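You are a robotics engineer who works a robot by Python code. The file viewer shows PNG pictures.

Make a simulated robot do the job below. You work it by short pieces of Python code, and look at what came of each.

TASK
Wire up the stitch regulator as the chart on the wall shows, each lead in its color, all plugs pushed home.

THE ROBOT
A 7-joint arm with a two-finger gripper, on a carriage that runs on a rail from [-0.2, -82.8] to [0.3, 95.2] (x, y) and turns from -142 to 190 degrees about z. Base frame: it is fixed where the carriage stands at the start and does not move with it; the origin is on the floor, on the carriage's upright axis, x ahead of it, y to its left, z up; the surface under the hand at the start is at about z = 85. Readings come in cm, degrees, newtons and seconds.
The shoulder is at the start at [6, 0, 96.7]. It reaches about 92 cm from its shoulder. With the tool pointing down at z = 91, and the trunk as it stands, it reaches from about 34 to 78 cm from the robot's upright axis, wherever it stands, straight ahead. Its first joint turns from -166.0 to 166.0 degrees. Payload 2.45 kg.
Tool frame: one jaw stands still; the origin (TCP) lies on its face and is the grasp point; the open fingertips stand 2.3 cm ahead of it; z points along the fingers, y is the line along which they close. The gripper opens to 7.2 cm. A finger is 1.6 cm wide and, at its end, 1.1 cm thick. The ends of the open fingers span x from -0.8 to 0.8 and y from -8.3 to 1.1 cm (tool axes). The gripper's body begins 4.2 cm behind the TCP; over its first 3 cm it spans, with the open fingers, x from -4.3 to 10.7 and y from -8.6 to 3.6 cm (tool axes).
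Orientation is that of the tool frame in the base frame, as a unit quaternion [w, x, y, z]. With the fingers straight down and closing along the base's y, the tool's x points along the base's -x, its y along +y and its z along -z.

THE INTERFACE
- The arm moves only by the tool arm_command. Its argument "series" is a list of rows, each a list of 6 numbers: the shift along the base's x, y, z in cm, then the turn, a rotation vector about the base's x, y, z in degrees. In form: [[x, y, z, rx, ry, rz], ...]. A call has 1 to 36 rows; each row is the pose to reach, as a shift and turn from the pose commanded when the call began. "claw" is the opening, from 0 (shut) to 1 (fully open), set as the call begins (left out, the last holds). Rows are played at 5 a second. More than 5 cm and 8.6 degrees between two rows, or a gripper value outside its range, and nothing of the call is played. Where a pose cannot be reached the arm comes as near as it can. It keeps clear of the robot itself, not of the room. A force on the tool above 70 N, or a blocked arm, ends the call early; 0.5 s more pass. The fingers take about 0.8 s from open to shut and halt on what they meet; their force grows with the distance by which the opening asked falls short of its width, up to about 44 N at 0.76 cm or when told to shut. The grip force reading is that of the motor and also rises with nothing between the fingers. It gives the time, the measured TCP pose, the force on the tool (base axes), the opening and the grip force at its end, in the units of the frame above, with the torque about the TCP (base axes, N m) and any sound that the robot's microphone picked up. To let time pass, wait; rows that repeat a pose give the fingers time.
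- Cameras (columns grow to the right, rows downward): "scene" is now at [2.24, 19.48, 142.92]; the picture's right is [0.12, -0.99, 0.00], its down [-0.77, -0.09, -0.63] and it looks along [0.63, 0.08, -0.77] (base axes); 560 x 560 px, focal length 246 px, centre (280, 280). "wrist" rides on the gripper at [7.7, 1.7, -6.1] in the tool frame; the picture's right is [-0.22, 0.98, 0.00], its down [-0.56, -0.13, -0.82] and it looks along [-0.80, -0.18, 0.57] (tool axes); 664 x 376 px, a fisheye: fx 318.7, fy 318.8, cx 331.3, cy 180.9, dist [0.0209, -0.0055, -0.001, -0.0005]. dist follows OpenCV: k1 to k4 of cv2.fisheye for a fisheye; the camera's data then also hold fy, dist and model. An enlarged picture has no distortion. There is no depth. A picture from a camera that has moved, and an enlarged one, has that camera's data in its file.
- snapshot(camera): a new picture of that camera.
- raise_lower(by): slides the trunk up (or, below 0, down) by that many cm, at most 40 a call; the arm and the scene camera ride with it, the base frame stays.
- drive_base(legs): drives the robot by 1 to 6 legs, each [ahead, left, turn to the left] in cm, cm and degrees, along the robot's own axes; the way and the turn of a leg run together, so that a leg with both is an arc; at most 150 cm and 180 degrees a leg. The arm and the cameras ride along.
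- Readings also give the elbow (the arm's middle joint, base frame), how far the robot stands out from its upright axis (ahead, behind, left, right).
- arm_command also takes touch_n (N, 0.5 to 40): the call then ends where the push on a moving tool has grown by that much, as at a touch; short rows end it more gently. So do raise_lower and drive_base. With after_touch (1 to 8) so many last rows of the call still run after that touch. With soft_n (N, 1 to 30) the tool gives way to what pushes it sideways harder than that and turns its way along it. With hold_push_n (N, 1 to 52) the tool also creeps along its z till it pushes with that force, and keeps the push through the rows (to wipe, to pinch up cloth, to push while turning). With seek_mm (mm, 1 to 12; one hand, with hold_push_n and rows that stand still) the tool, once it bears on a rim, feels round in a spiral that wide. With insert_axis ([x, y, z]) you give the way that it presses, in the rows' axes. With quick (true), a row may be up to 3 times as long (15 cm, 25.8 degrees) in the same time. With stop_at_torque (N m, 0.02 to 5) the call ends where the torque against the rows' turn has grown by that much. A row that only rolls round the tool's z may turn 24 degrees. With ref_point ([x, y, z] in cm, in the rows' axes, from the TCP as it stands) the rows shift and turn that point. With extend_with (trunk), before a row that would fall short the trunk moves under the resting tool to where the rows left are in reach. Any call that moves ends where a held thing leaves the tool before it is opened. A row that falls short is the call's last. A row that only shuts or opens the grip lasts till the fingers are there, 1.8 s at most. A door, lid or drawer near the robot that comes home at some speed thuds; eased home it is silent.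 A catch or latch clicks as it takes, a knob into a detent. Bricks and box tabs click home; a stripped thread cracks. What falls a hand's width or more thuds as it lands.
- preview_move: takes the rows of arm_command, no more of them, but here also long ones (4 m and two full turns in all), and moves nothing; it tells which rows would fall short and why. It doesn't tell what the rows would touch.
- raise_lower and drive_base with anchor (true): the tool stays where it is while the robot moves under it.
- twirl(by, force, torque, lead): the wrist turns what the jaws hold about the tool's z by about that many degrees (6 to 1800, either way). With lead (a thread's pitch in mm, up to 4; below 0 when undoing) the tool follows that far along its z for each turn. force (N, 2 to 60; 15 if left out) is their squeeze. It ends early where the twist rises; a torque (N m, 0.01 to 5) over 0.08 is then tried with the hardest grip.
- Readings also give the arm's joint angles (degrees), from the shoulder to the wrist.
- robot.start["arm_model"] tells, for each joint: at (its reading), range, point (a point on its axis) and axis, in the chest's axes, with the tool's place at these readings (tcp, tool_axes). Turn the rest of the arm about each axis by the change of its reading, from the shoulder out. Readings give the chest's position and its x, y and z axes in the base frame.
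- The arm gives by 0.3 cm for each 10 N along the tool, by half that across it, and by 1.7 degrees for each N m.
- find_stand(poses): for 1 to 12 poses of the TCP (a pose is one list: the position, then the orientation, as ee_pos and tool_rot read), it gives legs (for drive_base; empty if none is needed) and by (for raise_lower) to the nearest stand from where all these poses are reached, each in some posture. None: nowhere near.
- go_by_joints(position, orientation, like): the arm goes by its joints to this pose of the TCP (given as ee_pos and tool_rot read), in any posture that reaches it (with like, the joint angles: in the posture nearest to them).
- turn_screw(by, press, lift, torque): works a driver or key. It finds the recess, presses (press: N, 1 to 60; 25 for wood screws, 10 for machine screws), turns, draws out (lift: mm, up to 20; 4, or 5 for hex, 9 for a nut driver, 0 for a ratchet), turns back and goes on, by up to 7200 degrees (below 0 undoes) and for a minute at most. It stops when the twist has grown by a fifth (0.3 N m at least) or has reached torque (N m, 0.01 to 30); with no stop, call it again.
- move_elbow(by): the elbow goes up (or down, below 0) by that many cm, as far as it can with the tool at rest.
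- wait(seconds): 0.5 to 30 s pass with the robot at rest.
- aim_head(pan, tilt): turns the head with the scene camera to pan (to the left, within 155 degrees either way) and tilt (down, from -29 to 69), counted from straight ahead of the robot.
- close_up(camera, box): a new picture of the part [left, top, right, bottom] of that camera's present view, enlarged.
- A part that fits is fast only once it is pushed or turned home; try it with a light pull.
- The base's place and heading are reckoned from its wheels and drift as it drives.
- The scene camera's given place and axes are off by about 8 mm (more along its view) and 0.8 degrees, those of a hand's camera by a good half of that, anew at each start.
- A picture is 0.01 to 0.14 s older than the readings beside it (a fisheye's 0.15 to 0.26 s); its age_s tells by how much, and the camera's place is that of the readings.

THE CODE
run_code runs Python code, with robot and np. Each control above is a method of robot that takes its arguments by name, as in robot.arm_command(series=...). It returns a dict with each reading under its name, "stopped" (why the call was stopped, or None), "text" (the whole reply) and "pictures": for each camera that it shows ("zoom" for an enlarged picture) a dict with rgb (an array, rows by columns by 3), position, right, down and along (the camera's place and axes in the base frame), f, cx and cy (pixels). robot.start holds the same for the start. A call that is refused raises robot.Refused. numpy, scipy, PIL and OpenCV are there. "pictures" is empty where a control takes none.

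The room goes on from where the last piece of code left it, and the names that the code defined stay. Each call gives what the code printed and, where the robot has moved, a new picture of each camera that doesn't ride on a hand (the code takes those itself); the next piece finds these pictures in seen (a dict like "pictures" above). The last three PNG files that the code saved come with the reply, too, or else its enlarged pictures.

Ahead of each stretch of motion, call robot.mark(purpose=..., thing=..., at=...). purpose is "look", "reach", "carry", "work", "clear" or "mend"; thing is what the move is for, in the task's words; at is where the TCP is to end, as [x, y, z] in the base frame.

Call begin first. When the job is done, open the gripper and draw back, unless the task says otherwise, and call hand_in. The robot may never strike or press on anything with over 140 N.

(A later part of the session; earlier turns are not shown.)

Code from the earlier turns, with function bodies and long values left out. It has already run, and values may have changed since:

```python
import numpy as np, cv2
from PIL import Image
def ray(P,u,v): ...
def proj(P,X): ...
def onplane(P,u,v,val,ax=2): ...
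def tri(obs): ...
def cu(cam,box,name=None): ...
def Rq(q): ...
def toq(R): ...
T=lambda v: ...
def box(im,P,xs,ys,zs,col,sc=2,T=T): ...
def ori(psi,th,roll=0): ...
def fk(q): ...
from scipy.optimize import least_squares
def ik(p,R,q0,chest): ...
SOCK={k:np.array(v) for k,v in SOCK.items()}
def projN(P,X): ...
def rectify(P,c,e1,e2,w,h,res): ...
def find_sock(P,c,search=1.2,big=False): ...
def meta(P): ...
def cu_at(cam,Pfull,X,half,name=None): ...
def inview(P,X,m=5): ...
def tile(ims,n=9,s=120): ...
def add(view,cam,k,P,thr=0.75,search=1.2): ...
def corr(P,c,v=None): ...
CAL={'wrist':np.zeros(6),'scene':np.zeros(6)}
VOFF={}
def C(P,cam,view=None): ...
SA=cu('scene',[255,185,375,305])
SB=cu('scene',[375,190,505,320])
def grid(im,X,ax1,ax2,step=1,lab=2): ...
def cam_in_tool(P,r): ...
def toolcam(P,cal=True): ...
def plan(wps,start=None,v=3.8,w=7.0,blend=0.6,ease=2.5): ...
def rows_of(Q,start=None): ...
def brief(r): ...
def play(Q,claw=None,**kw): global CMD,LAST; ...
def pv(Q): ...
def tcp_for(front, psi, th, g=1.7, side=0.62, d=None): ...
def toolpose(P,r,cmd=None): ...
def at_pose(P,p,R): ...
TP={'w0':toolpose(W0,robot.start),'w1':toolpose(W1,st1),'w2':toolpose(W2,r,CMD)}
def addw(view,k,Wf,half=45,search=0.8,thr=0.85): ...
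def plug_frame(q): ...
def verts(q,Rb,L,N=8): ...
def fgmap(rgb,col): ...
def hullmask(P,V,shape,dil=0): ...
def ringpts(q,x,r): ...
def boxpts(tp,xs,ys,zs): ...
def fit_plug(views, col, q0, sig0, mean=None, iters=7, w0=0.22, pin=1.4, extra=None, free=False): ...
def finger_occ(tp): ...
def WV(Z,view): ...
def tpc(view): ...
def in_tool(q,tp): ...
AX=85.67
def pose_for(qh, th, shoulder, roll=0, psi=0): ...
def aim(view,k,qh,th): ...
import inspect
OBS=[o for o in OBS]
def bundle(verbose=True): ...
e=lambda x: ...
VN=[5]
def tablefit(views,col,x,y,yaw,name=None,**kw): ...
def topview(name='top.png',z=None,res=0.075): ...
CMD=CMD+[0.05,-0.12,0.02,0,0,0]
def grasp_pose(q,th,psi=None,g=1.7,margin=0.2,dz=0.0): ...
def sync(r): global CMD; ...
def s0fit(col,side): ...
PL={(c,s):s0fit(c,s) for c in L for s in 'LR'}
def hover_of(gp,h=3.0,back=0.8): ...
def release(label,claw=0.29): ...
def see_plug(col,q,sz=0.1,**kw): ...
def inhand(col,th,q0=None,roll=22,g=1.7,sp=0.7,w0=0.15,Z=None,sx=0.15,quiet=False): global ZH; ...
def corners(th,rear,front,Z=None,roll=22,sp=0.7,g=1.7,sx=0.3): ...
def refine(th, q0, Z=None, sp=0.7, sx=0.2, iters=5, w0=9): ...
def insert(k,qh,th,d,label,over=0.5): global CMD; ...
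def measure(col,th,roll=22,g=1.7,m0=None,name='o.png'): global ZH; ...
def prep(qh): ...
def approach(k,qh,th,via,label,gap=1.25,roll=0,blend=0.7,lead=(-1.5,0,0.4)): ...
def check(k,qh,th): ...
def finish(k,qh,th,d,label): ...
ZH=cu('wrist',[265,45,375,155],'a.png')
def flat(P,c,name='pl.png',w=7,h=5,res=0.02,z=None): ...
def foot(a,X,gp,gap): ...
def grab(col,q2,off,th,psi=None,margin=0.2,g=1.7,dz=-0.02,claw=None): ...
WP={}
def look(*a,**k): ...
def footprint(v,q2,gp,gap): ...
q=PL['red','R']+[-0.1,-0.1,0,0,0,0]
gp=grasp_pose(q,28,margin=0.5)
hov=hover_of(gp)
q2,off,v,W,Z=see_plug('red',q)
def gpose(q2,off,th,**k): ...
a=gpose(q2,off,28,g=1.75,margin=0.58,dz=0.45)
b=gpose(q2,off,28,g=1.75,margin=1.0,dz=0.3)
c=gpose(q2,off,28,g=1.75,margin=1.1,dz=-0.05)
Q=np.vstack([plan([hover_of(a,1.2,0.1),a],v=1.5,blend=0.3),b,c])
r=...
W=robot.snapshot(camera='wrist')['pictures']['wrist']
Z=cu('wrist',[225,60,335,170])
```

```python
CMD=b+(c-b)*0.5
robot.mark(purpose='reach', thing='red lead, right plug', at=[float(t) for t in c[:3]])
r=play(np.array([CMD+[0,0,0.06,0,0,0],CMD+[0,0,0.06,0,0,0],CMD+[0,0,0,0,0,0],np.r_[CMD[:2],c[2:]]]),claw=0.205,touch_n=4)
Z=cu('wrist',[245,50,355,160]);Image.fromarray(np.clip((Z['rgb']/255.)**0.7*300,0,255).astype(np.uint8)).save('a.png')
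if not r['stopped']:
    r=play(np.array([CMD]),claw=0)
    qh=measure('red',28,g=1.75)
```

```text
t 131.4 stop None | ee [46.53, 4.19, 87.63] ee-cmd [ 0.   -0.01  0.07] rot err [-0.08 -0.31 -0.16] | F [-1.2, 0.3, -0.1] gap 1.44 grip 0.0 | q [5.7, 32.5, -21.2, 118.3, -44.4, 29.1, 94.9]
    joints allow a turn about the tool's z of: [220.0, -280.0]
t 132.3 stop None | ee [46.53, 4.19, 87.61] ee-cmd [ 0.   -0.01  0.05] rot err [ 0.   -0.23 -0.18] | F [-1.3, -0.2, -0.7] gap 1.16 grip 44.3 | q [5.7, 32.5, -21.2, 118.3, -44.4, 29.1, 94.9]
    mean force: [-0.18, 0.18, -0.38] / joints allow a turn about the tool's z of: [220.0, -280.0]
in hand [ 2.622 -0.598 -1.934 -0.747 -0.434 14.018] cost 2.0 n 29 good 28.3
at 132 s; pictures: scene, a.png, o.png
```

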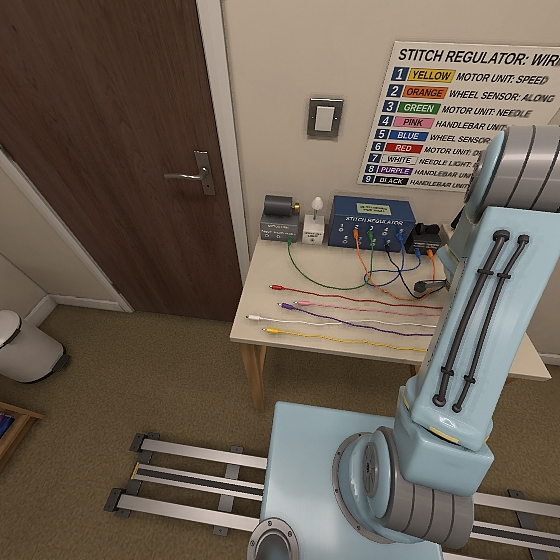

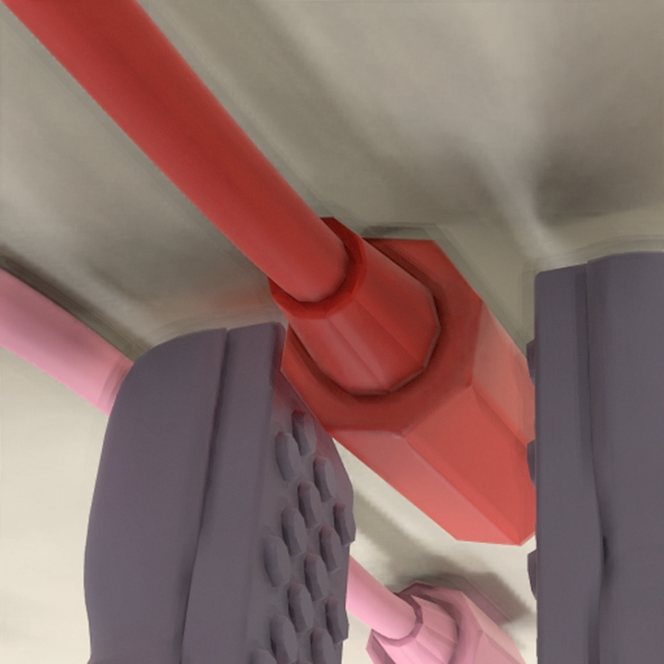

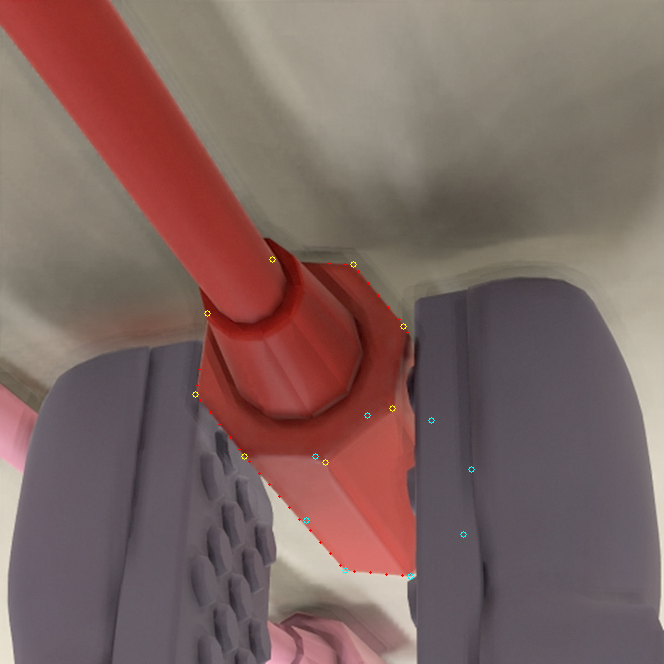

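```python
qh=prep(qh)
via=[CMD+[0.3,0.5,5,0,0,0],[49,19,99,-45,28,-4],[53,35,98.5,-3,28,-12]]
d,q=approach('6',qh,28,via,'red lead, plug to socket 6',roll=-12,lead=(-2.4,0.7,2.6),blend=0.8,gap=1.4)
topview();
```

```text
pre [ 62.397  35.352  89.587   0.224  28.217 -12.   ]
t 136.7 stop None | ee [62.35, 35.34, 89.68] ee-cmd [-0.05 -0.01  0.09] rot err [ 0.12 -0.08 -0.48] | F [0.4, 0.2, -0.4] gap 1.11 grip 44.1 | q [-10.7, 33.5, 0.9, 108.4, -61.3, 22.9, 52.7]
    joints allow a turn about the tool's z of: [240.0, -230.0]
w32 ['7', '8', 'LIGHT'] off [ 0.09 -0.09  0.01 -0.22  0.14  0.15] max res 0.3
in hand [ 2.751 -0.578 -2.037 -0.057  0.771 13.463] cost 3.0 n 29 good 26.6
shoulder [64.843 34.518 88.011] axis deg y,z [-0.328  0.202] socket - tip [ 1.587 -0.145 -0.235] | tool-cmd [-0.186  0.161  0.227]
at 137 s; pictures: scene, w.png, o.png, top.png
```

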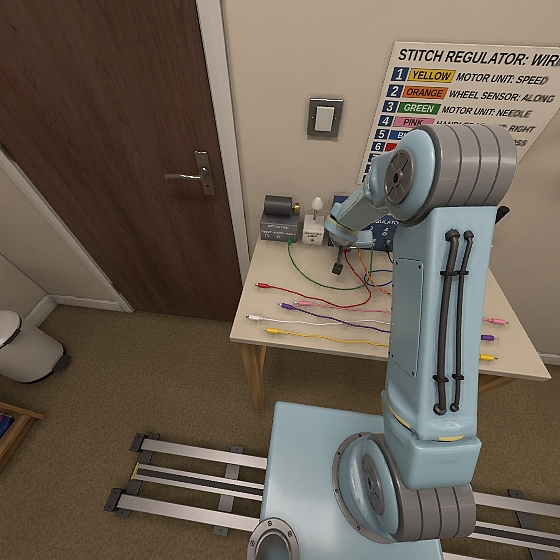

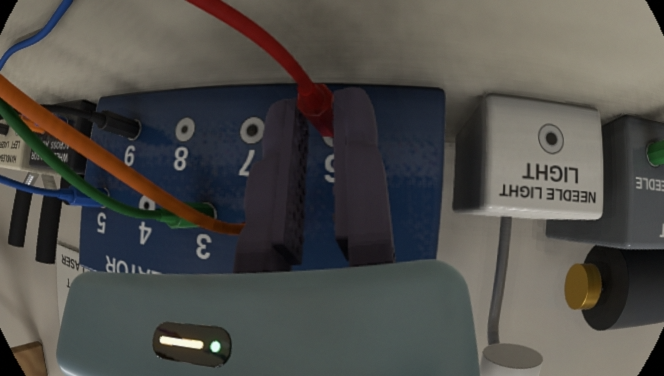

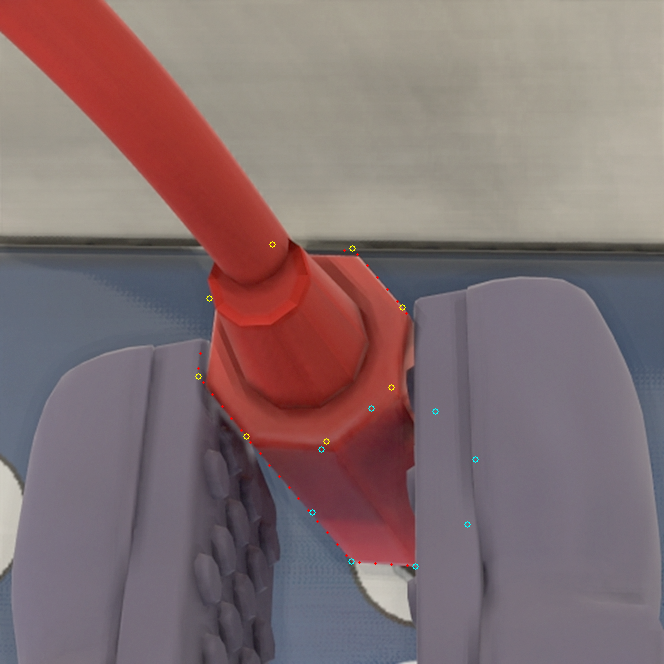

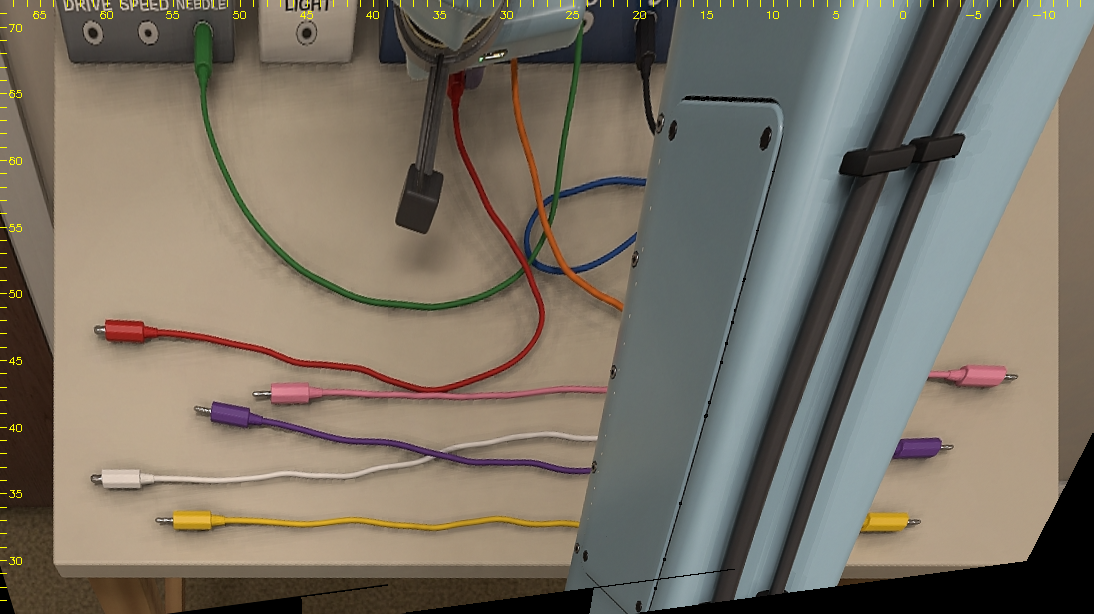

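```python
Z=cu('wrist',[285,75,345,135]);
big=cv2.resize(np.clip((ZH['rgb'][200:620,150:450]/255.)**0.8*290,0,255).astype(np.uint8),None,fx=2.5,fy=2.5,interpolation=cv2.INTER_CUBIC)
Image.fromarray(big).save('a.png')
qc=corners(28,[(358,256),(207,378),(252,444),(330,449)],[(353,563),(415,566)],sp=5,roll=14,g=1.8)
for sp in(0.7,4):
    q,ov,c,n,sc=refine(28,qc,sp=sp,w0=3,sx=.3);print(q,c,n,sc)
Image.fromarray(ov).save('o.png')
```

```text
corners [ 2.898 -0.588 -2.071 -0.264  0.383 14.454] res px [-0. -2.  1.  1.  1.  1. -2.  3. -1. -3.  0. -1.]
[ 2.778 -0.577 -2.043 -0.637 -0.271 13.212] 1.6210438831356078 28 27.57615736578656
[ 2.771 -0.576 -2.04  -0.653 -0.302 13.092] 1.6241419113213413 28 27.568748036856242
at 137 s; pictures: a.png, o.png
```

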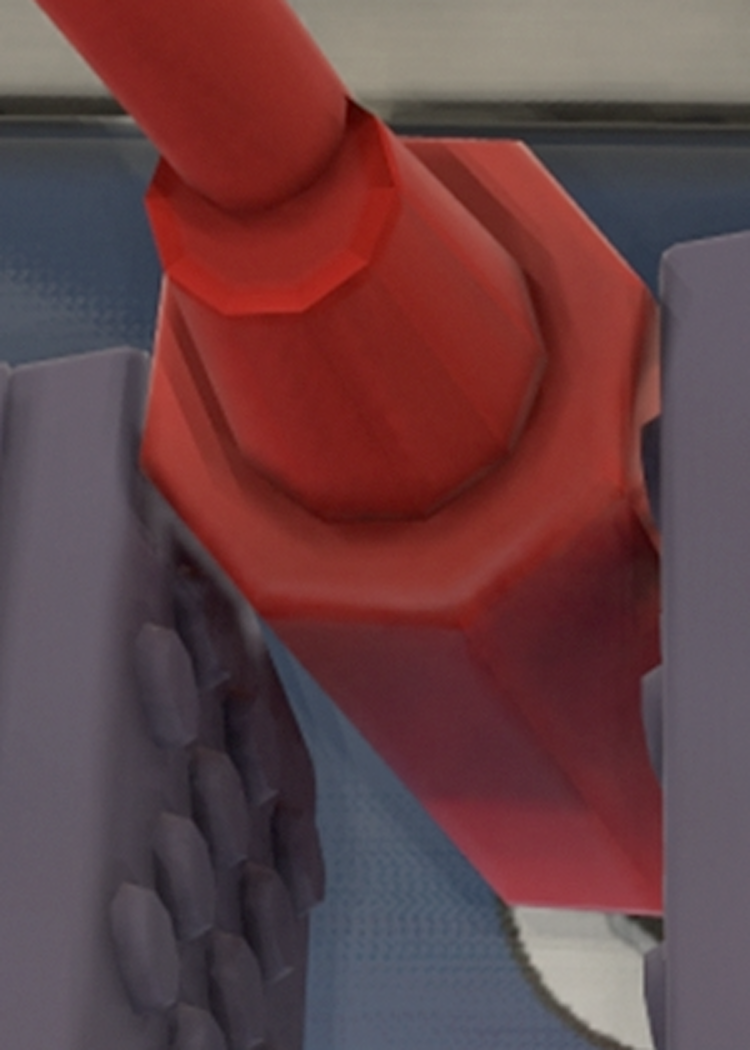

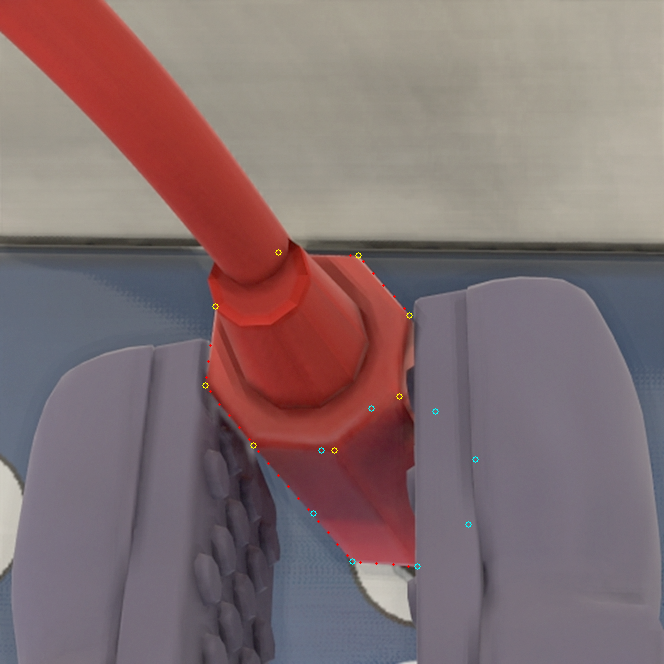

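```python
qh=prep(q);v=f'w{VN[0]}'
d,ax,sh=aim(v,'6',qh,28)
ok=finish('6',qh,28,d,'red plug into socket 6')
q=measure(None,28,m0=q)
```

```text
shoulder [64.993 34.517 87.904] axis deg y,z [-0.287  0.261] socket - tip [ 1.437 -0.145 -0.129] | tool-cmd [-0.186  0.161  0.227]
t 138.2 stop None | ee [63.91, 35.35, 89.59] ee-cmd [-0.43  0.14  0.13] rot err [ 0.22  0.37 -0.5 ] | F [-9.7, 1.2, 0.4] gap 1.11 grip 43.8 | q [-8.5, 35.3, 3.3, 104.7, -59.3, 25.4, 48.1]
    joints allow a turn about the tool's z of: [240.0, -230.0]
t 139.3 stop None | ee [64.37, 35.24, 89.68] ee-cmd [-0.91  0.03  0.22] rot err [ 0.13  0.82 -0.69] | F [-24.5, -1.0, 3.4] gap 1.11 grip 44.0 | q [-7.6, 36.0, 4.5, 103.2, -58.2, 27.0, 45.8]
    joints allow a turn about the tool's z of: [240.0, -220.0] / heard: snap
t 140.0 stop None | ee [64.32, 35.2, 89.63] ee-cmd [-0.12 -0.01  0.17] rot err [ 0.25 -0.18 -0.08] | F [0.3, 2.2, 1.7] gap 1.11 grip 44.1 | q [-8.4, 35.5, 3.1, 104.4, -59.3, 24.6, 48.0]
    joints allow a turn about the tool's z of: [240.0, -230.0]
home: True
w33 ['7', '8', 'LIGHT'] off [-0.02 -0.02 -0.16 -0.01  0.18  0.02] max res 0.8
shoulder [67.179 34.362 87.681] axis deg y,z [-0.207  0.292] socket - tip [-0.749  0.009  0.093] | tool-cmd [-0.045  0.145  0.133]
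in hand [ 2.811 -0.576 -1.957 -0.47   2.171 12.635] cost 5.2 n 28 good 25.5
at 140 s; pictures: scene, w.png, o.png
```

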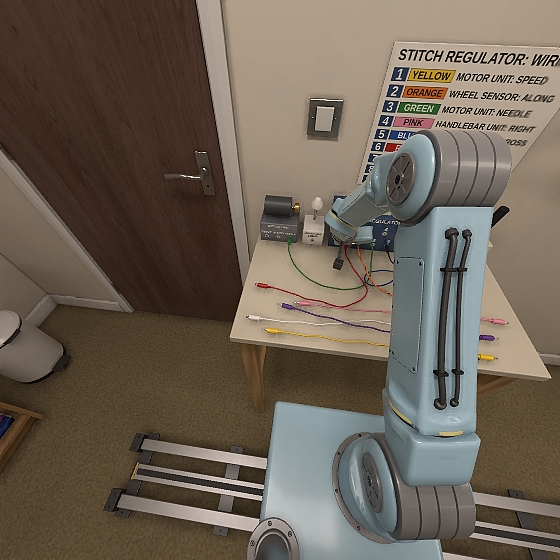

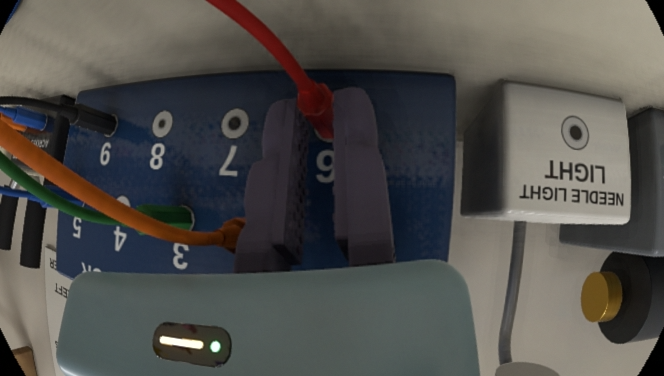

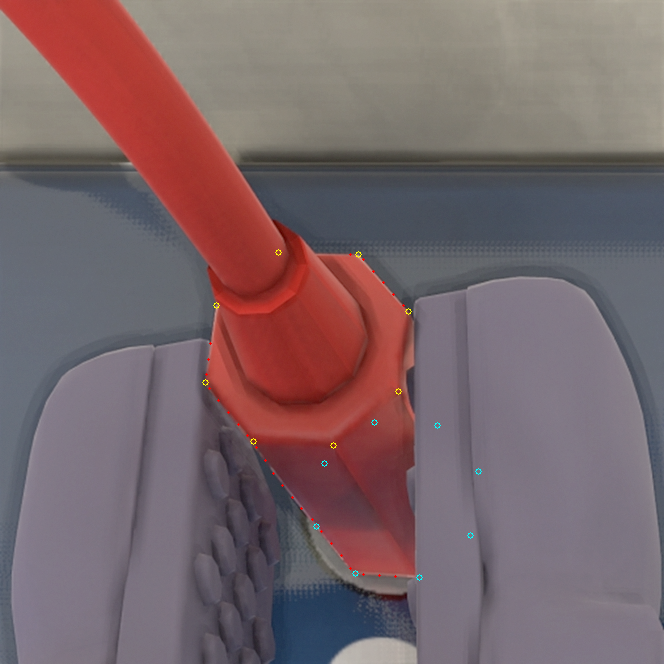

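```python
Sc=topview()
Zs=C(cu_at('scene',Sc,[47,58.5,AX],46),'scene','s1')
qr,ov=tablefit([(Zs,[])],'red',47.1,59.8,87,'o.png',w0=0.6)
gp=grasp_pose(qr,22);hov=hover_of(gp)
release('red plug in socket 6',claw=0.27)
robot.mark(purpose='reach', thing='red lead, other plug', at=[float(t) for t in gp[:3]])
Q=plan([CMD+[-3.0,1.0,4.5,0,0,0],[53,46,97,45,24,-3],hov+[0.5,-1.2,1.8,-6,0,0],hov],blend=0.8)
r=play(Q)
q2,off,v,W,Z=see_plug('red',qr)
```

```text
red on table [ 47.13  60.05  85.67  83.69   0.01 -25.47] [75] 0.2 [0.02 0.01 0.02 0.52 0.3  3.14]
t 140.7 stop None | ee [64.25, 35.29, 89.62] ee-cmd [-0.19 -0.04  0.16] rot err [ 0.25 -0.18 -0.08] | F [-0.1, 0.3, -0.5] gap 1.9 grip 0.1 | q [-8.7, 35.6, 2.9, 104.4, -59.5, 24.5, 48.4]
    joints allow a turn about the tool's z of: [240.0, -230.0]
t 144.4 stop None | ee [45.79, 56.77, 90.54] ee-cmd [-0.16 -0.11 -0.06] rot err [-0.1   0.16 -0.43] | F [0.8, -0.3, -0.2] gap 1.9 grip 0.0 | q [13.1, 40.2, 57.8, 116.2, -44.0, 33.3, -29.4]
    joints allow a turn about the tool's z of: [360.0, -160.0]
w34 ['DRIVE', 'SPEED'] off [-0.06 -0.02  0.07 -0.04 -0.01  0.02] max res 0.2
red on table [47.15 60.   85.64 83.59 -0.14 20.67] [69] 0.35 [0.02 0.06 0.04 0.17 0.29 1.06]
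tool-cmd [-0.075 -0.042 -0.036]
at 144 s; pictures: scene, top.png, w.png, o.png
```

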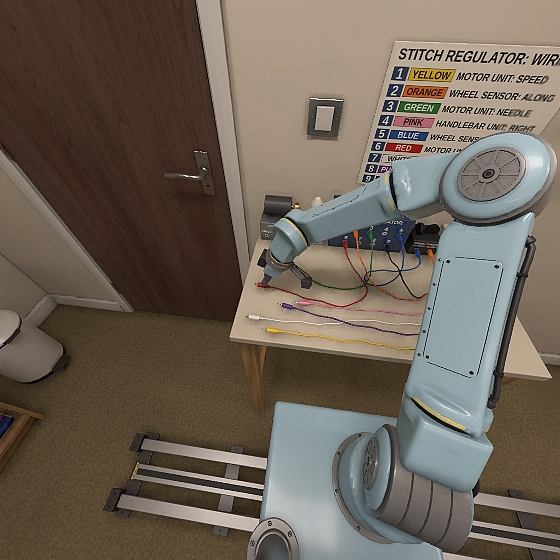

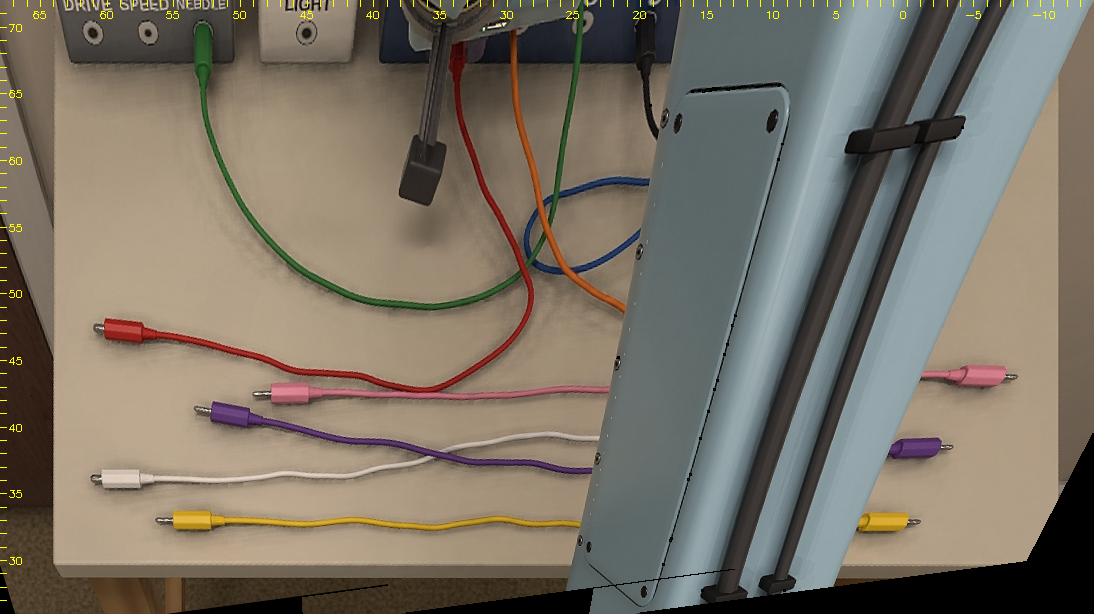

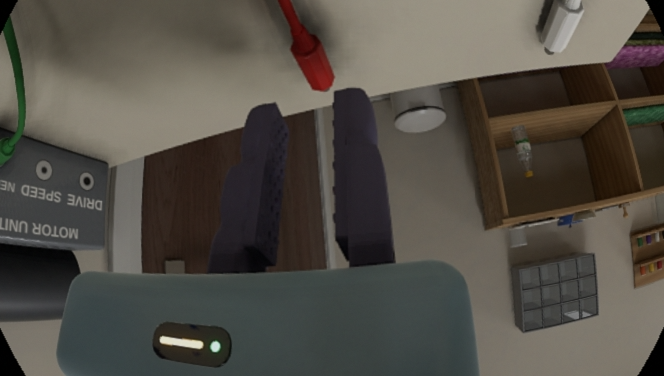

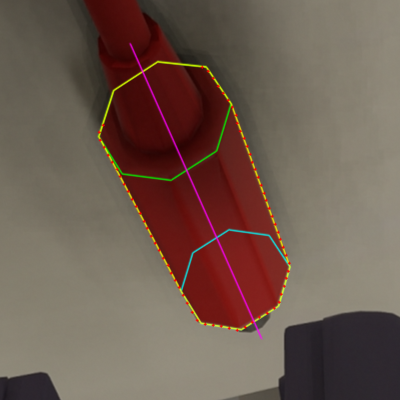

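```python
def check(k,qh,th):
    v,W=look()
    q=measure(None,th,m0=qh+[0,0,.05,0,0,0])
    d,ax,sh=aim(v,k,qh,th);print('change in hand',(q-qh-[0,0,.05,0,0,0])[:5].round(2));return d,q
qh=grab('red',q2,off,22,g=1.7,dz=-0.09)
if qh is not None and abs(qh[0]-2.5)<0.6 and abs(qh[2]+1.83)<0.25:
    qh=prep(qh)
    via=[CMD+[0.5,0,3,-3,0,0],[54,60,92,35,22,0]]
    d,q=approach('DRIVE',qh,22,via,'red lead, plug to motor unit DRIVE',blend=0.8,lead=(-2,0,0.7),gap=1.4)
```

```text
t 146.2 stop None | ee [45.83, 57.77, 87.64] ee-cmd [-0.29  0.1   0.11] rot err [-0.1   0.16 -0.33] | F [0.4, -0.4, -0.1] gap 1.9 grip 0.0 | q [8.7, 42.3, 52.8, 116.4, -45.8, 28.7, -25.6]
    joints allow a turn about the tool's z of: [360.0, -160.0]
t 147.1 stop None | ee [46.02, 57.76, 87.6] ee-cmd [-0.1   0.09  0.07] rot err [-0.1   0.16 -0.33] | F [-0.3, -0.6, 0.1] gap 1.12 grip 43.9 | q [8.8, 42.3, 52.8, 116.5, -45.8, 28.7, -25.6]
    mean force: [-0.26, -0.11, -0.08] / joints allow a turn about the tool's z of: [360.0, -160.0]
in hand [ 2.282 -0.578 -1.889 -0.412 -0.317 20.327] cost 1.6 n 33 good 32.1
pre [62.772 61.22  89.107  0.123 22.159  0.   ]
t 150.4 stop None | ee [62.73, 61.13, 89.21] ee-cmd [-0.04 -0.09  0.1 ] rot err [-0.07 -0.1  -0.37] | F [0.2, 0.5, -0.1] gap 1.12 grip 43.5 | q [-27.1, 45.0, 9.5, 83.1, -43.0, 43.4, 44.5]
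    joints allow a turn about the tool's z of: [210.0, -230.0]
w35 ['1', 'LIGHT'] off [-0.25 -0.07 -0.09 -0.07  0.09  0.04] max res 0.3
in hand [ 2.279 -0.584 -1.92  -0.679 -0.892 20.065] cost 2.7 n 33 good 31.4
shoulder [65.035 60.624 87.334] axis deg y,z [-0.346  0.125] socket - tip [ 1.424  0.029 -0.161] | tool-cmd [-0.025  0.     0.151]
change in hand [-0.   -0.01 -0.03 -0.56 -0.73]
at 150 s; pictures: scene, w.png, o.png
```

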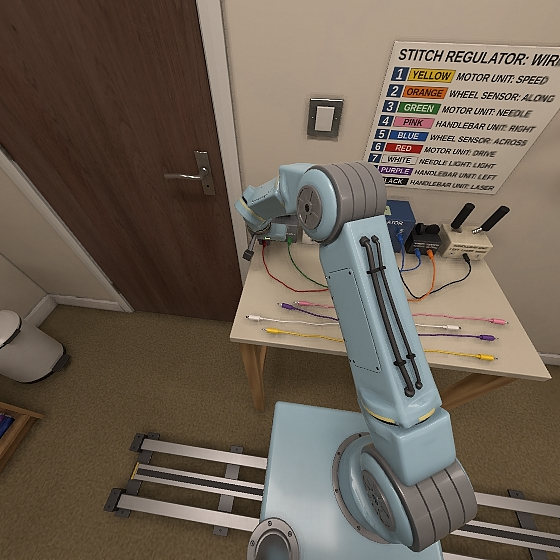

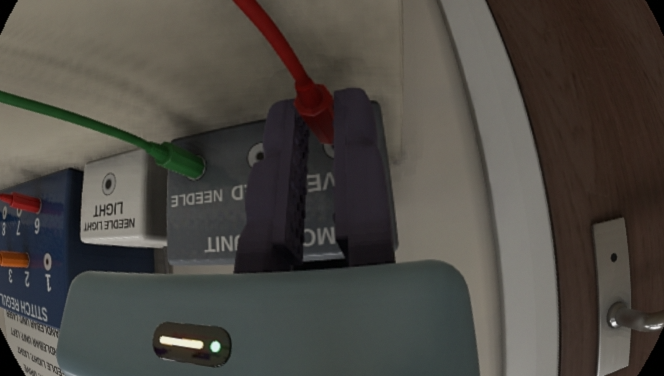

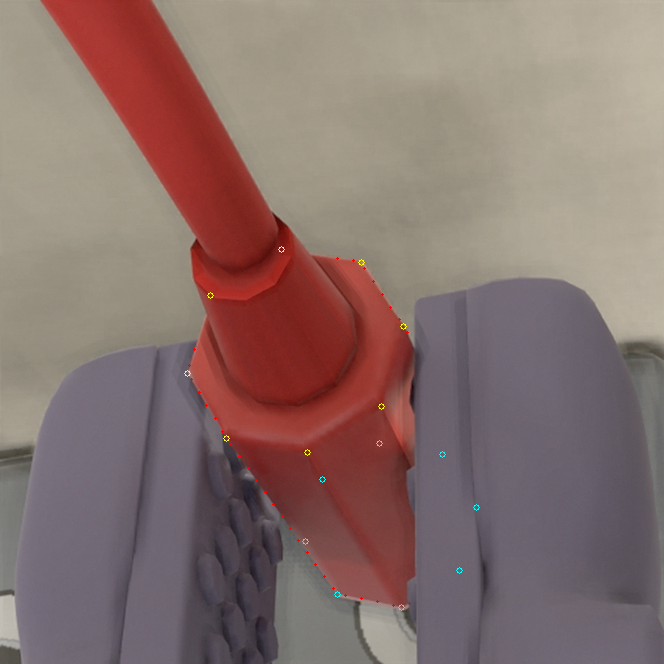

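```python
REFS=[C(SA,'scene','s1'),C(SB,'scene','s1')]
def facex(y): return 67.372+0.00055*(y-27)+0.02
LM=[]
def addlm(y,z,w=0.8,h=0.6):
    P=REFS[0] if y>27 else REFS[1];X=np.array([facex(y),y,z])
    if not inview(P,X,25): P=REFS[1] if y>27 else REFS[0]
    if not inview(P,X,25): return
    t,_=rectify(P,X,[0,-1,0],[0,0,-1],w,h,0.03);t=t.astype(np.float32).mean(2)
    if t.std()>12: LM.append((X,t,w,h))
for k in '123456789': addlm(SOCK[k][1],SOCK[k][2]+1.65,0.7,0.85)
for y in np.arange(51.7,62,1.2): addlm(y,88.9)
for y in np.arange(53.9,59.7,1.15): addlm(y,91.45)
for y in (44.3,45.9): addlm(y,88.9)
for y in (43.2,44.5,45.8,47): addlm(y,89.95,0.8,0.45)
for y in np.arange(19.8,35.6,1.5): addlm(y,96.95,0.8,0.75)
for y in np.arange(6.2,12.5,1.2): addlm(y,88.9,0.7,0.45);addlm(y,89.95,0.7,0.5)
for y in np.arange(-8.8,1.2,1.2): addlm(y,88.9);addlm(y+.2,90.45)
print(len(LM))
def label_obs(view,W,maxd=20,search=0.5):
    Pf=C(at_pose(W,*TP[view]),'wrist',view);O=[];Zs=[]
    for X,t,w,h in sorted(LM,key=lambda l:np.linalg.norm(l[0]-Pf['position'])):
        if np.linalg.norm(X-Pf['position'])>maxd or not inview(Pf,X,15): continue
        Z=None
        for z in Zs:
            Pz=C(z,'wrist',view)
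            if all(inview(Pz,X+[0,a*(w+search),b*(h+search)],2) for a in(-1,1) for b in(-1,1)): Z=z;break
        if Z is None: Z=at_pose(cu_at('wrist',Pf,X,70),*TP[view]);Zs.append(Z)
        Pz=C(Z,'wrist',view)
        g,XX=rectify(Pz,X,[0,-1,0],[0,0,-1],w+0.51,h+0.51,0.03);g=cv2.GaussianBlur(g.astype(np.float32).mean(2),(0,0),1.5)
        sc=cv2.matchTemplate(g,t,cv2.TM_CCOEFF_NORMED);i,j=np.unravel_index(sc.argmax(),sc.shape)
        if sc.max()<0.93 or not(0<i<sc.shape[0]-1 and 0<j<sc.shape[1]-1): continue
        di=.5*(sc[i-1,j]-sc[i+1,j])/(sc[i-1,j]-2*sc[i,j]+sc[i+1,j]); dj=.5*(sc[i,j-1]-sc[i,j+1])/(sc[i,j-1]-2*sc[i,j]+sc[i,j+1])
        Xo=X+[0,-((j+dj)*0.03-0.51),-((i+di)*0.03-0.51)]
        O.append((X,meta(Z),*projN(Pz,Xo),Xo-X))
    return O
def relocate(view,W,verbose=True):
    O=[(SOCK[o[2]],o[3],o[4],o[5],0.006) for o in OBS if o[0]==view];ns=len(O)
    LO=label_obs(view,W);O+=[(*o[:4],0.02) for o in LO]
    if not O: return
    loc=lambda P,u,v:(lambda d:np.array([d@np.array(P['right']),d@np.array(P['down']),d@np.array(P['along'])]))(ray(P,u,v)[1])
    d=np.array([loc(*o[1:4]) for o in O]);X=np.array([o[0] for o in O]);sg=np.array([[o[4]] for o in O])
    def f(v):
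        Q=corr(O[0][1],CAL['wrist'],v);E=(X-Q['position'])@np.array([Q['right'],Q['down'],Q['along']]).T
        dist=np.linalg.norm(E,axis=1,keepdims=True)
        return np.r_[((E-d*dist)/(sg+0.0002*dist)).ravel(),v[:3]/.2,v[3:]/.1]
    s=least_squares(f,np.zeros(6),loss='soft_l1',f_scale=2);VOFF[view]=s.x
    if verbose: print(view,ns,'sockets',len(LO),'labels; off',s.x.round(2),'max res',np.abs(s.fun[:-6]).max().round(1),'label shift',np.mean([o[4] for o in LO],0).round(3) if LO else '')
v=f'w{VN[0]}';relocate(v,WP[v])
d,ax,sh=aim(v,'DRIVE',qh,22)
Z=WV(cu('wrist',[290,100,380,190]),v)
a,X=rectify(Z,SOCK['DRIVE'],[0,-1,0],[0,0,-1],1.5,1.5,0.005);a=np.clip((a/255.)**0.7*300,0,255).astype(np.uint8)
for rr in(0.3,0.74): cv2.circle(a,(300,300),int(rr/0.005),(0,255,0),1)
Image.fromarray(a).save('a.png')
```

```text
66
w35 2 sockets 1 labels; off [-0.11 -0.04 -0.03 -0.11  0.1   0.11] max res 0.9 label shift [ 0.    -0.008 -0.057]
shoulder [64.991 60.66  87.388] axis deg y,z [-0.285  0.093] socket - tip [ 1.469 -0.008 -0.215] | tool-cmd [-0.069  0.03   0.208]
at 150 s; pictures: a.png
```

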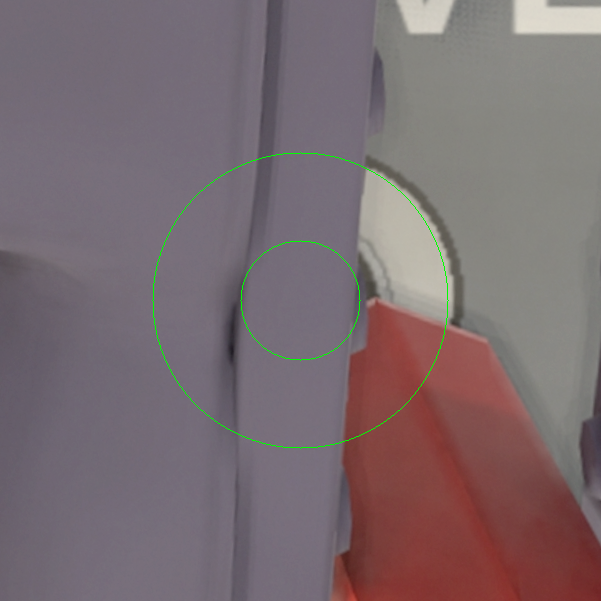

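```python
ok=finish('DRIVE',qh,22,d+[0,-0.02,0.02],'red plug into motor unit DRIVE')
v=f'w{VN[0]}'
# see how well the label patches match in this view
Pf=WV(WP[v],v);out=[]
for X,t,w,h in LM:
    if np.linalg.norm(X-Pf['position'])<20 and inview(Pf,X,15):
        Pz=WV(cu_at('wrist',Pf,X,60),v)
        g,XX=rectify(Pz,X,[0,-1,0],[0,0,-1],w+0.51,h+0.51,0.03);g=cv2.GaussianBlur(g.astype(np.float32).mean(2),(0,0),1.5)
        sc=cv2.matchTemplate(g,t,cv2.TM_CCOEFF_NORMED);i,j=np.unravel_index(sc.argmax(),sc.shape);print(X[1:].round(1),round(float(sc.max()),2),j-17,i-17)
        out+=[np.dstack([cv2.resize(t,(120,120))]*3).astype(np.uint8),np.dstack([cv2.resize(g,(120,120))]*3).astype(np.uint8)]
Image.fromarray(tile(out,8)).save('t.png');topview();
```

```text
t 152.0 stop None | ee [64.38, 61.14, 89.05] ee-cmd [-0.36 -0.05  0.14] rot err [-0.16  0.15 -0.5 ] | F [-6.6, -2.1, 0.1] gap 1.12 grip 44.0 | q [-26.2, 47.1, 10.0, 79.1, -42.6, 45.6, 41.7]
    joints allow a turn about the tool's z of: [210.0, -220.0]
t 153.1 stop None | ee [65.02, 61.19, 89.0] ee-cmd [-0.67 -0.    0.09] rot err [-0.23  0.73 -0.75] | F [-16.6, -5.7, 0.9] gap 1.12 grip 44.0 | q [-25.8, 48.1, 10.3, 76.9, -42.3, 47.6, 39.9]
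    joints allow a turn about the tool's z of: [210.0, -220.0] / heard: snap
t 153.7 stop None | ee [65.0, 61.18, 88.99] ee-cmd [-0.05 -0.01  0.08] rot err [-0.14  0.26 -0.62] | F [-3.0, -2.9, -0.3] gap 1.12 grip 44.1 | q [-26.0, 47.7, 10.1, 77.7, -42.4, 46.4, 40.6]
    joints allow a turn about the tool's z of: [210.0, -220.0]
home: True
w36 ['1', 'SPEED', 'LIGHT'] off [-0.04  0.16  0.02 -0.1   0.06  0.06] max res 0.6
shoulder [67.224 60.677 87.135] axis deg y,z [-0.591 -0.402] socket - tip [-0.765 -0.02   0.047] | tool-cmd [-0.091  0.087  0.169]
[51.7 88.9] 0.89 0 0
[52.9 88.9] 0.89 0 0
[54.1 88.9] 0.88 0 0
[55.3 88.9] 0.92 0 0
[56.5 88.9] 0.72 0 0
[57.7 88.9] 0.15 1 2
[58.9 88.9] 0.33 -16 1
[60.1 88.9] 0.44 0 1
[61.3 88.9] 0.25 -11 17
[53.9 91.4] 0.94 0 0
[55.  91.4] 0.93 0 0
[56.2 91.4] 0.53 1 1
[57.4 91.4] 0.22 15 1
[58.5 91.4] 0.11 12 13
[59.6 91.4] 0.61 0 0
[47. 90.] 0.91 0 0
at 154 s; pictures: scene, w.png, t.png, top.png
```

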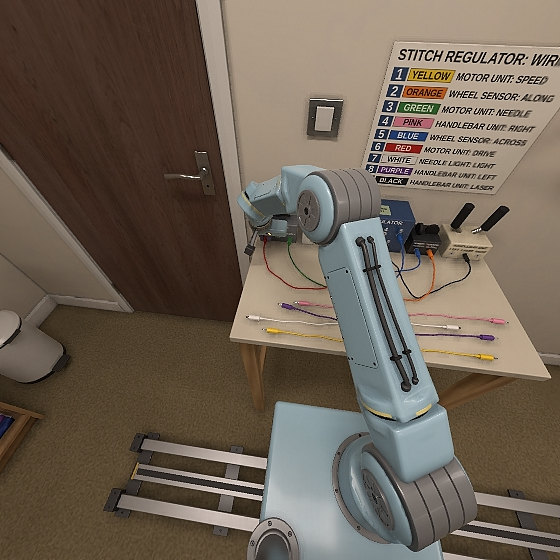

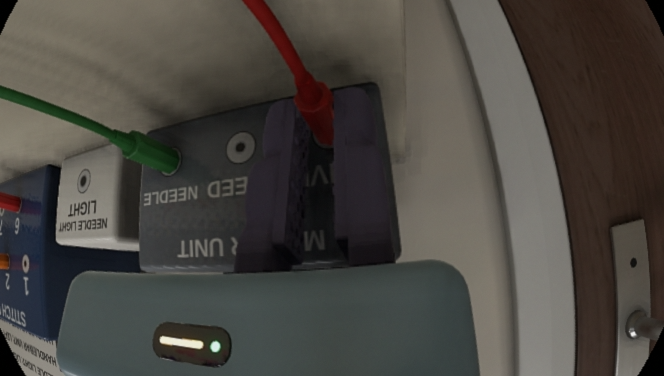

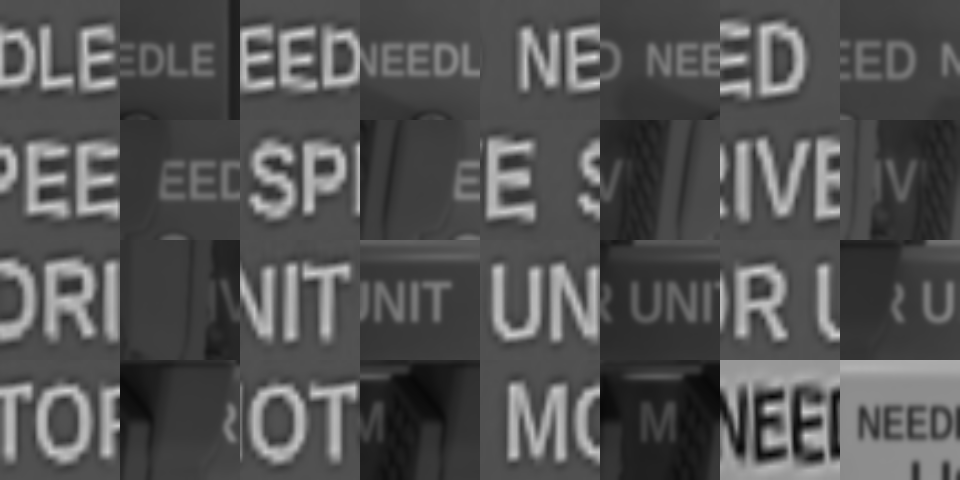

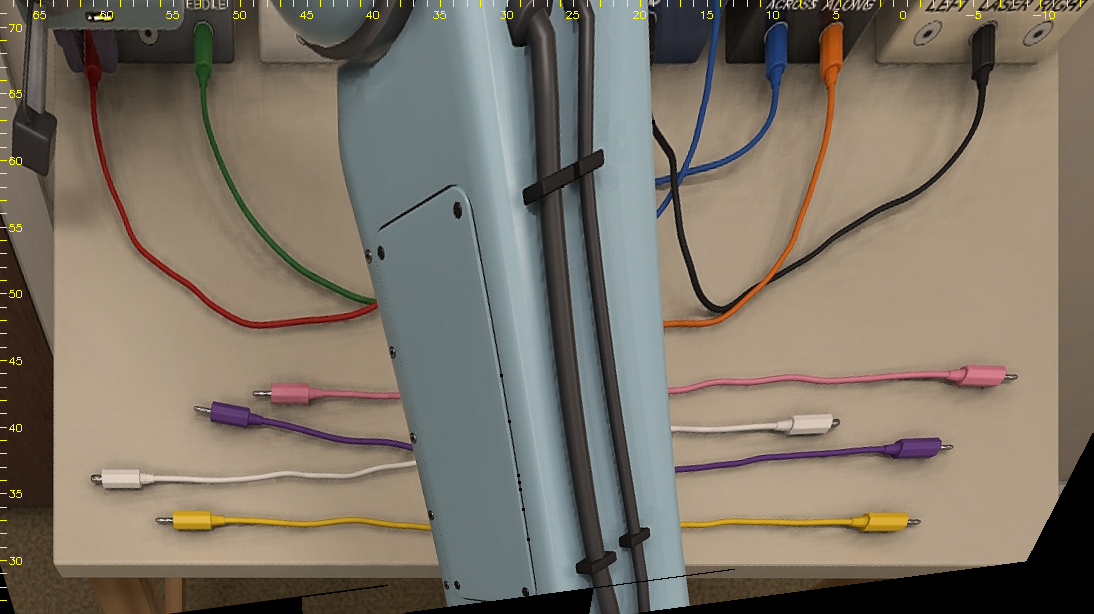

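```python
src=inspect.getsource(label_obs) if False else None
def label_obs(view,W,maxd=22,search=0.5):
    Pf=C(at_pose(W,*TP[view]),'wrist',view);O=[];Zs=[]
    for X,t,w,h in sorted(LM,key=lambda l:np.linalg.norm(l[0]-Pf['position'])):
        if np.linalg.norm(X-Pf['position'])>maxd or not inview(Pf,X,15): continue
        Z=None
        for z in Zs:
            Pz=C(z,'wrist',view)
            if all(inview(Pz,X+[0,a*(w+search),b*(h+search)],2) for a in(-1,1) for b in(-1,1)): Z=z;break
        if Z is None: Z=at_pose(cu_at('wrist',Pf,X,70),*TP[view]);Zs.append(Z)
        Pz=C(Z,'wrist',view)
        g,XX=rectify(Pz,X,[0,-1,0],[0,0,-1],w+0.51,h+0.51,0.03);g=cv2.GaussianBlur(g.astype(np.float32).mean(2),(0,0),1.2)
        sc=cv2.matchTemplate(g,t,cv2.TM_CCOEFF_NORMED);i,j=np.unravel_index(sc.argmax(),sc.shape)
        if sc.max()<0.85 or not(0<i<sc.shape[0]-1 and 0<j<sc.shape[1]-1): continue
        di=.5*(sc[i-1,j]-sc[i+1,j])/(sc[i-1,j]-2*sc[i,j]+sc[i+1,j]); dj=.5*(sc[i,j-1]-sc[i,j+1])/(sc[i,j-1]-2*sc[i,j]+sc[i,j+1])
        Xo=X+[0,-((j+dj)*0.03-0.51),-((i+di)*0.03-0.51)]
        O.append((X,meta(Z),*projN(Pz,Xo),Xo-X))
    return O
def check(k,qh,th):
    v,W=look();relocate(v,W)
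    q=measure(None,th,m0=qh+[0,0,.05,0,0,0])
    d,ax,sh=aim(v,k,qh,th);print('change in hand',(q-qh-[0,0,.05,0,0,0])[:5].round(2));return d,q
q=PL['purple','L'];gp=grasp_pose(q,28,g=1.85,margin=0.35);hov=hover_of(gp,3,0.5)
release('red plug in DRIVE',claw=0.28)
robot.mark(purpose='reach', thing='purple lead, left plug', at=[float(t) for t in gp[:3]])
Q=plan([CMD+[-2.2,0.05,4.0,0,0,0],[51,55,95.5,42,25],hov+[1,0.2,1.8,-6,0,0],hov],blend=0.8);pv(Q)
r=play(Q)
q2,off,v,W,Z=see_plug('purple',q)
footprint(v,q2,grasp_pose(q2,28,g=1.85,margin=0.35),2.0)
```

```text
t 154.6 stop None | ee [65.05, 61.36, 88.92] ee-cmd [0.   0.05 0.01] rot err [ 0.04 -0.1  -0.35] | F [-0.1, 0.9, 0.1] gap 2.02 grip 0.0 | q [-26.2, 47.8, 10.0, 77.8, -42.5, 45.9, 40.9]
    joints allow a turn about the tool's z of: [210.0, -220.0]
16 rows; every row is in reach
t 158.2 stop None | ee [39.64, 49.07, 90.7] ee-cmd [-0.04  0.11  0.12] rot err [ 0.22 -0.14 -0.25] | F [0.6, -0.1, -0.3] gap 2.02 grip 0.1 | q [33.0, 35.6, 67.3, 135.0, -39.2, 18.1, -30.5]
    joints allow a turn about the tool's z of: [300.0, -170.0]
purple on table [ 40.97  52.11  85.61  79.9   -0.16 -13.07] [67] 0.32 [0.02 0.06 0.04 0.16 0.28 1.02]
tool-cmd [0.011 0.069 0.082]
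at 158 s; pictures: scene, w.png, o.png, pl.png
```

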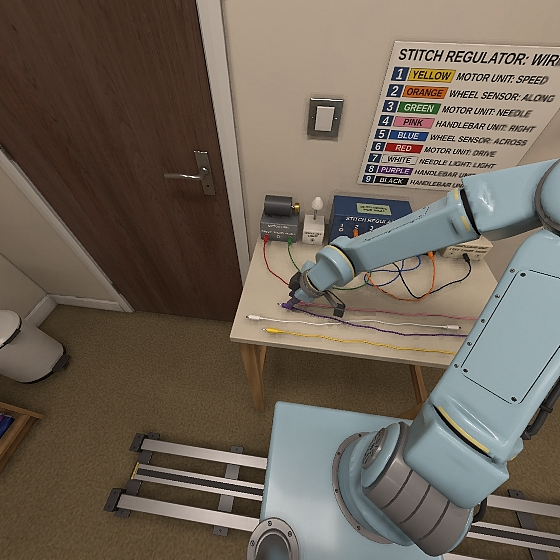

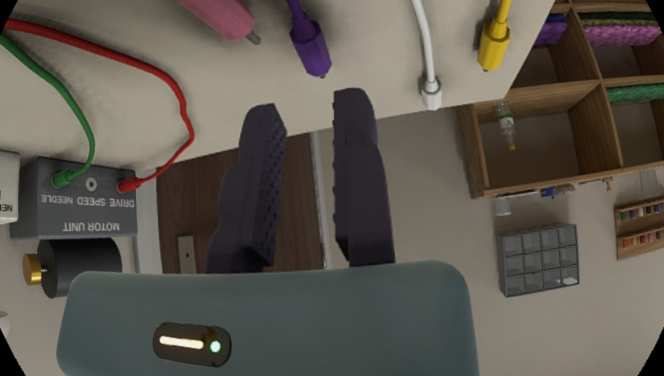

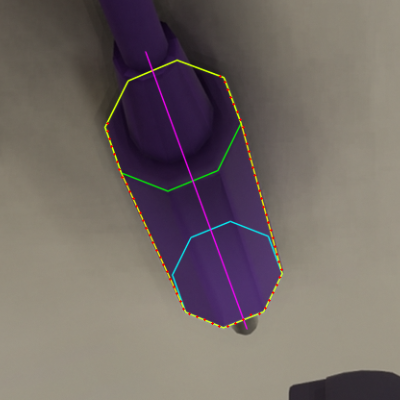

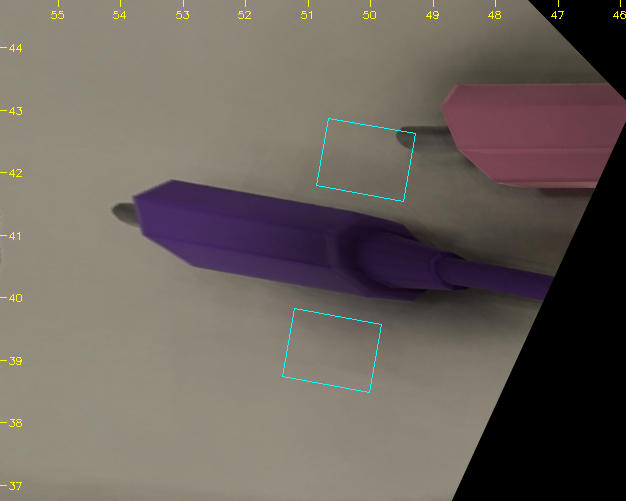

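```python
print(LAST['elbow'])
qh=grab('purple',q2,off,28,g=1.65,margin=0.35,dz=-0.13)
```

```text
[28.86, 18.76, 128.74]
t 160.1 stop None | ee [39.44, 49.68, 87.59] ee-cmd [-0.09  0.09  0.18] rot err [ 0.35 -0.04 -0.27] | F [0.9, -0.2, 0.6] gap 2.02 grip 0.2 | q [23.1, 34.0, 54.9, 137.2, -38.7, 7.2, -22.9]
    joints allow a turn about the tool's z of: [310.0, -180.0]
t 160.9 stop None | ee [39.43, 49.67, 87.59] ee-cmd [-0.1   0.08  0.18] rot err [ 0.35 -0.04 -0.27] | F [0.6, -0.4, 0.4] gap 1.11 grip 43.5 | q [23.0, 34.0, 54.8, 137.2, -38.6, 7.2, -22.9]
    mean force: [0.02, -0.24, 0.16] / joints allow a turn about the tool's z of: [310.0, -180.0]
in hand [  2.547  -0.583  -1.848  -0.003  -0.653 -13.564] cost 4.9 n 32 good 27.4
at 161 s; pictures: scene, o.png
```

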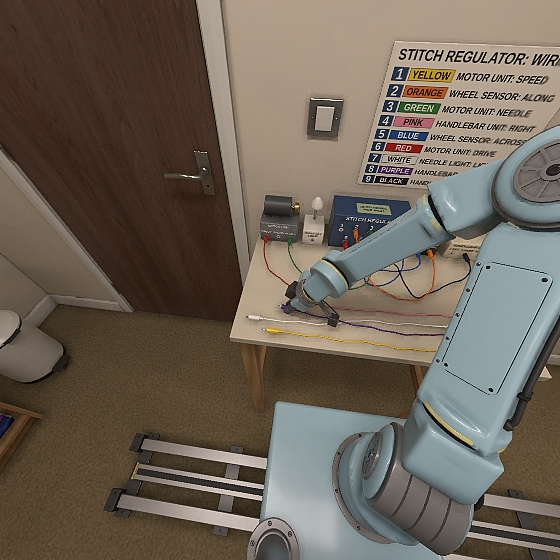

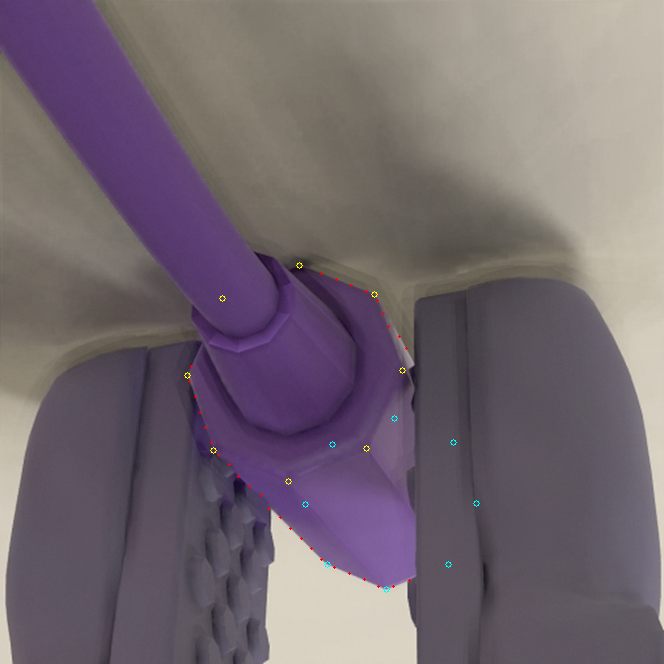

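```python
qh=prep(qh)
via=[CMD+[0,-1,6.5,0,0,0],[43,39,100,45,28,2],[51.5,25,99.5,3,28,6]]
d,q=approach('8',qh,28,via,'purple lead, plug to socket 8',roll=6.5,lead=(-2.2,-0.5,2.8),blend=0.8,gap=1.2)
topview();
```

```text
pre [62.214 25.718 89.716  0.001 28.326  6.5  ]
t 165.2 stop None | ee [62.12, 25.71, 89.68] ee-cmd [-0.09 -0.01 -0.04] rot err [ 0.2   0.16 -0.31] | F [0.1, 0.1, 0.3] gap 1.11 grip 43.5 | q [25.3, 34.8, 25.9, 110.1, -30.5, 13.0, 16.8]
    joints allow a turn about the tool's z of: [250.0, -220.0]
w38 ['4', 'LIGHT', 'LEFT'] off [ 0.08  0.02 -0.02 -0.09  0.07  0.01] max res 0.5
w38 3 sockets 11 labels; off [ 0.09 -0.13 -0.02 -0.11  0.08 -0.02] max res 0.8 label shift [ 0.    -0.012 -0.022]
in hand [  2.472  -0.543  -1.826   0.062  -1.022 -12.903] cost 4.7 n 30 good 26.3
shoulder [64.636 25.406 87.78 ] axis deg y,z [-0.196  0.047] socket - tip [ 1.335 -0.049 -0.002] | tool-cmd [-0.136  0.055  0.   ]
change in hand [-0.07  0.04  0.02  0.06 -0.7 ]
at 165 s; pictures: scene, w.png, o.png, top.png
```

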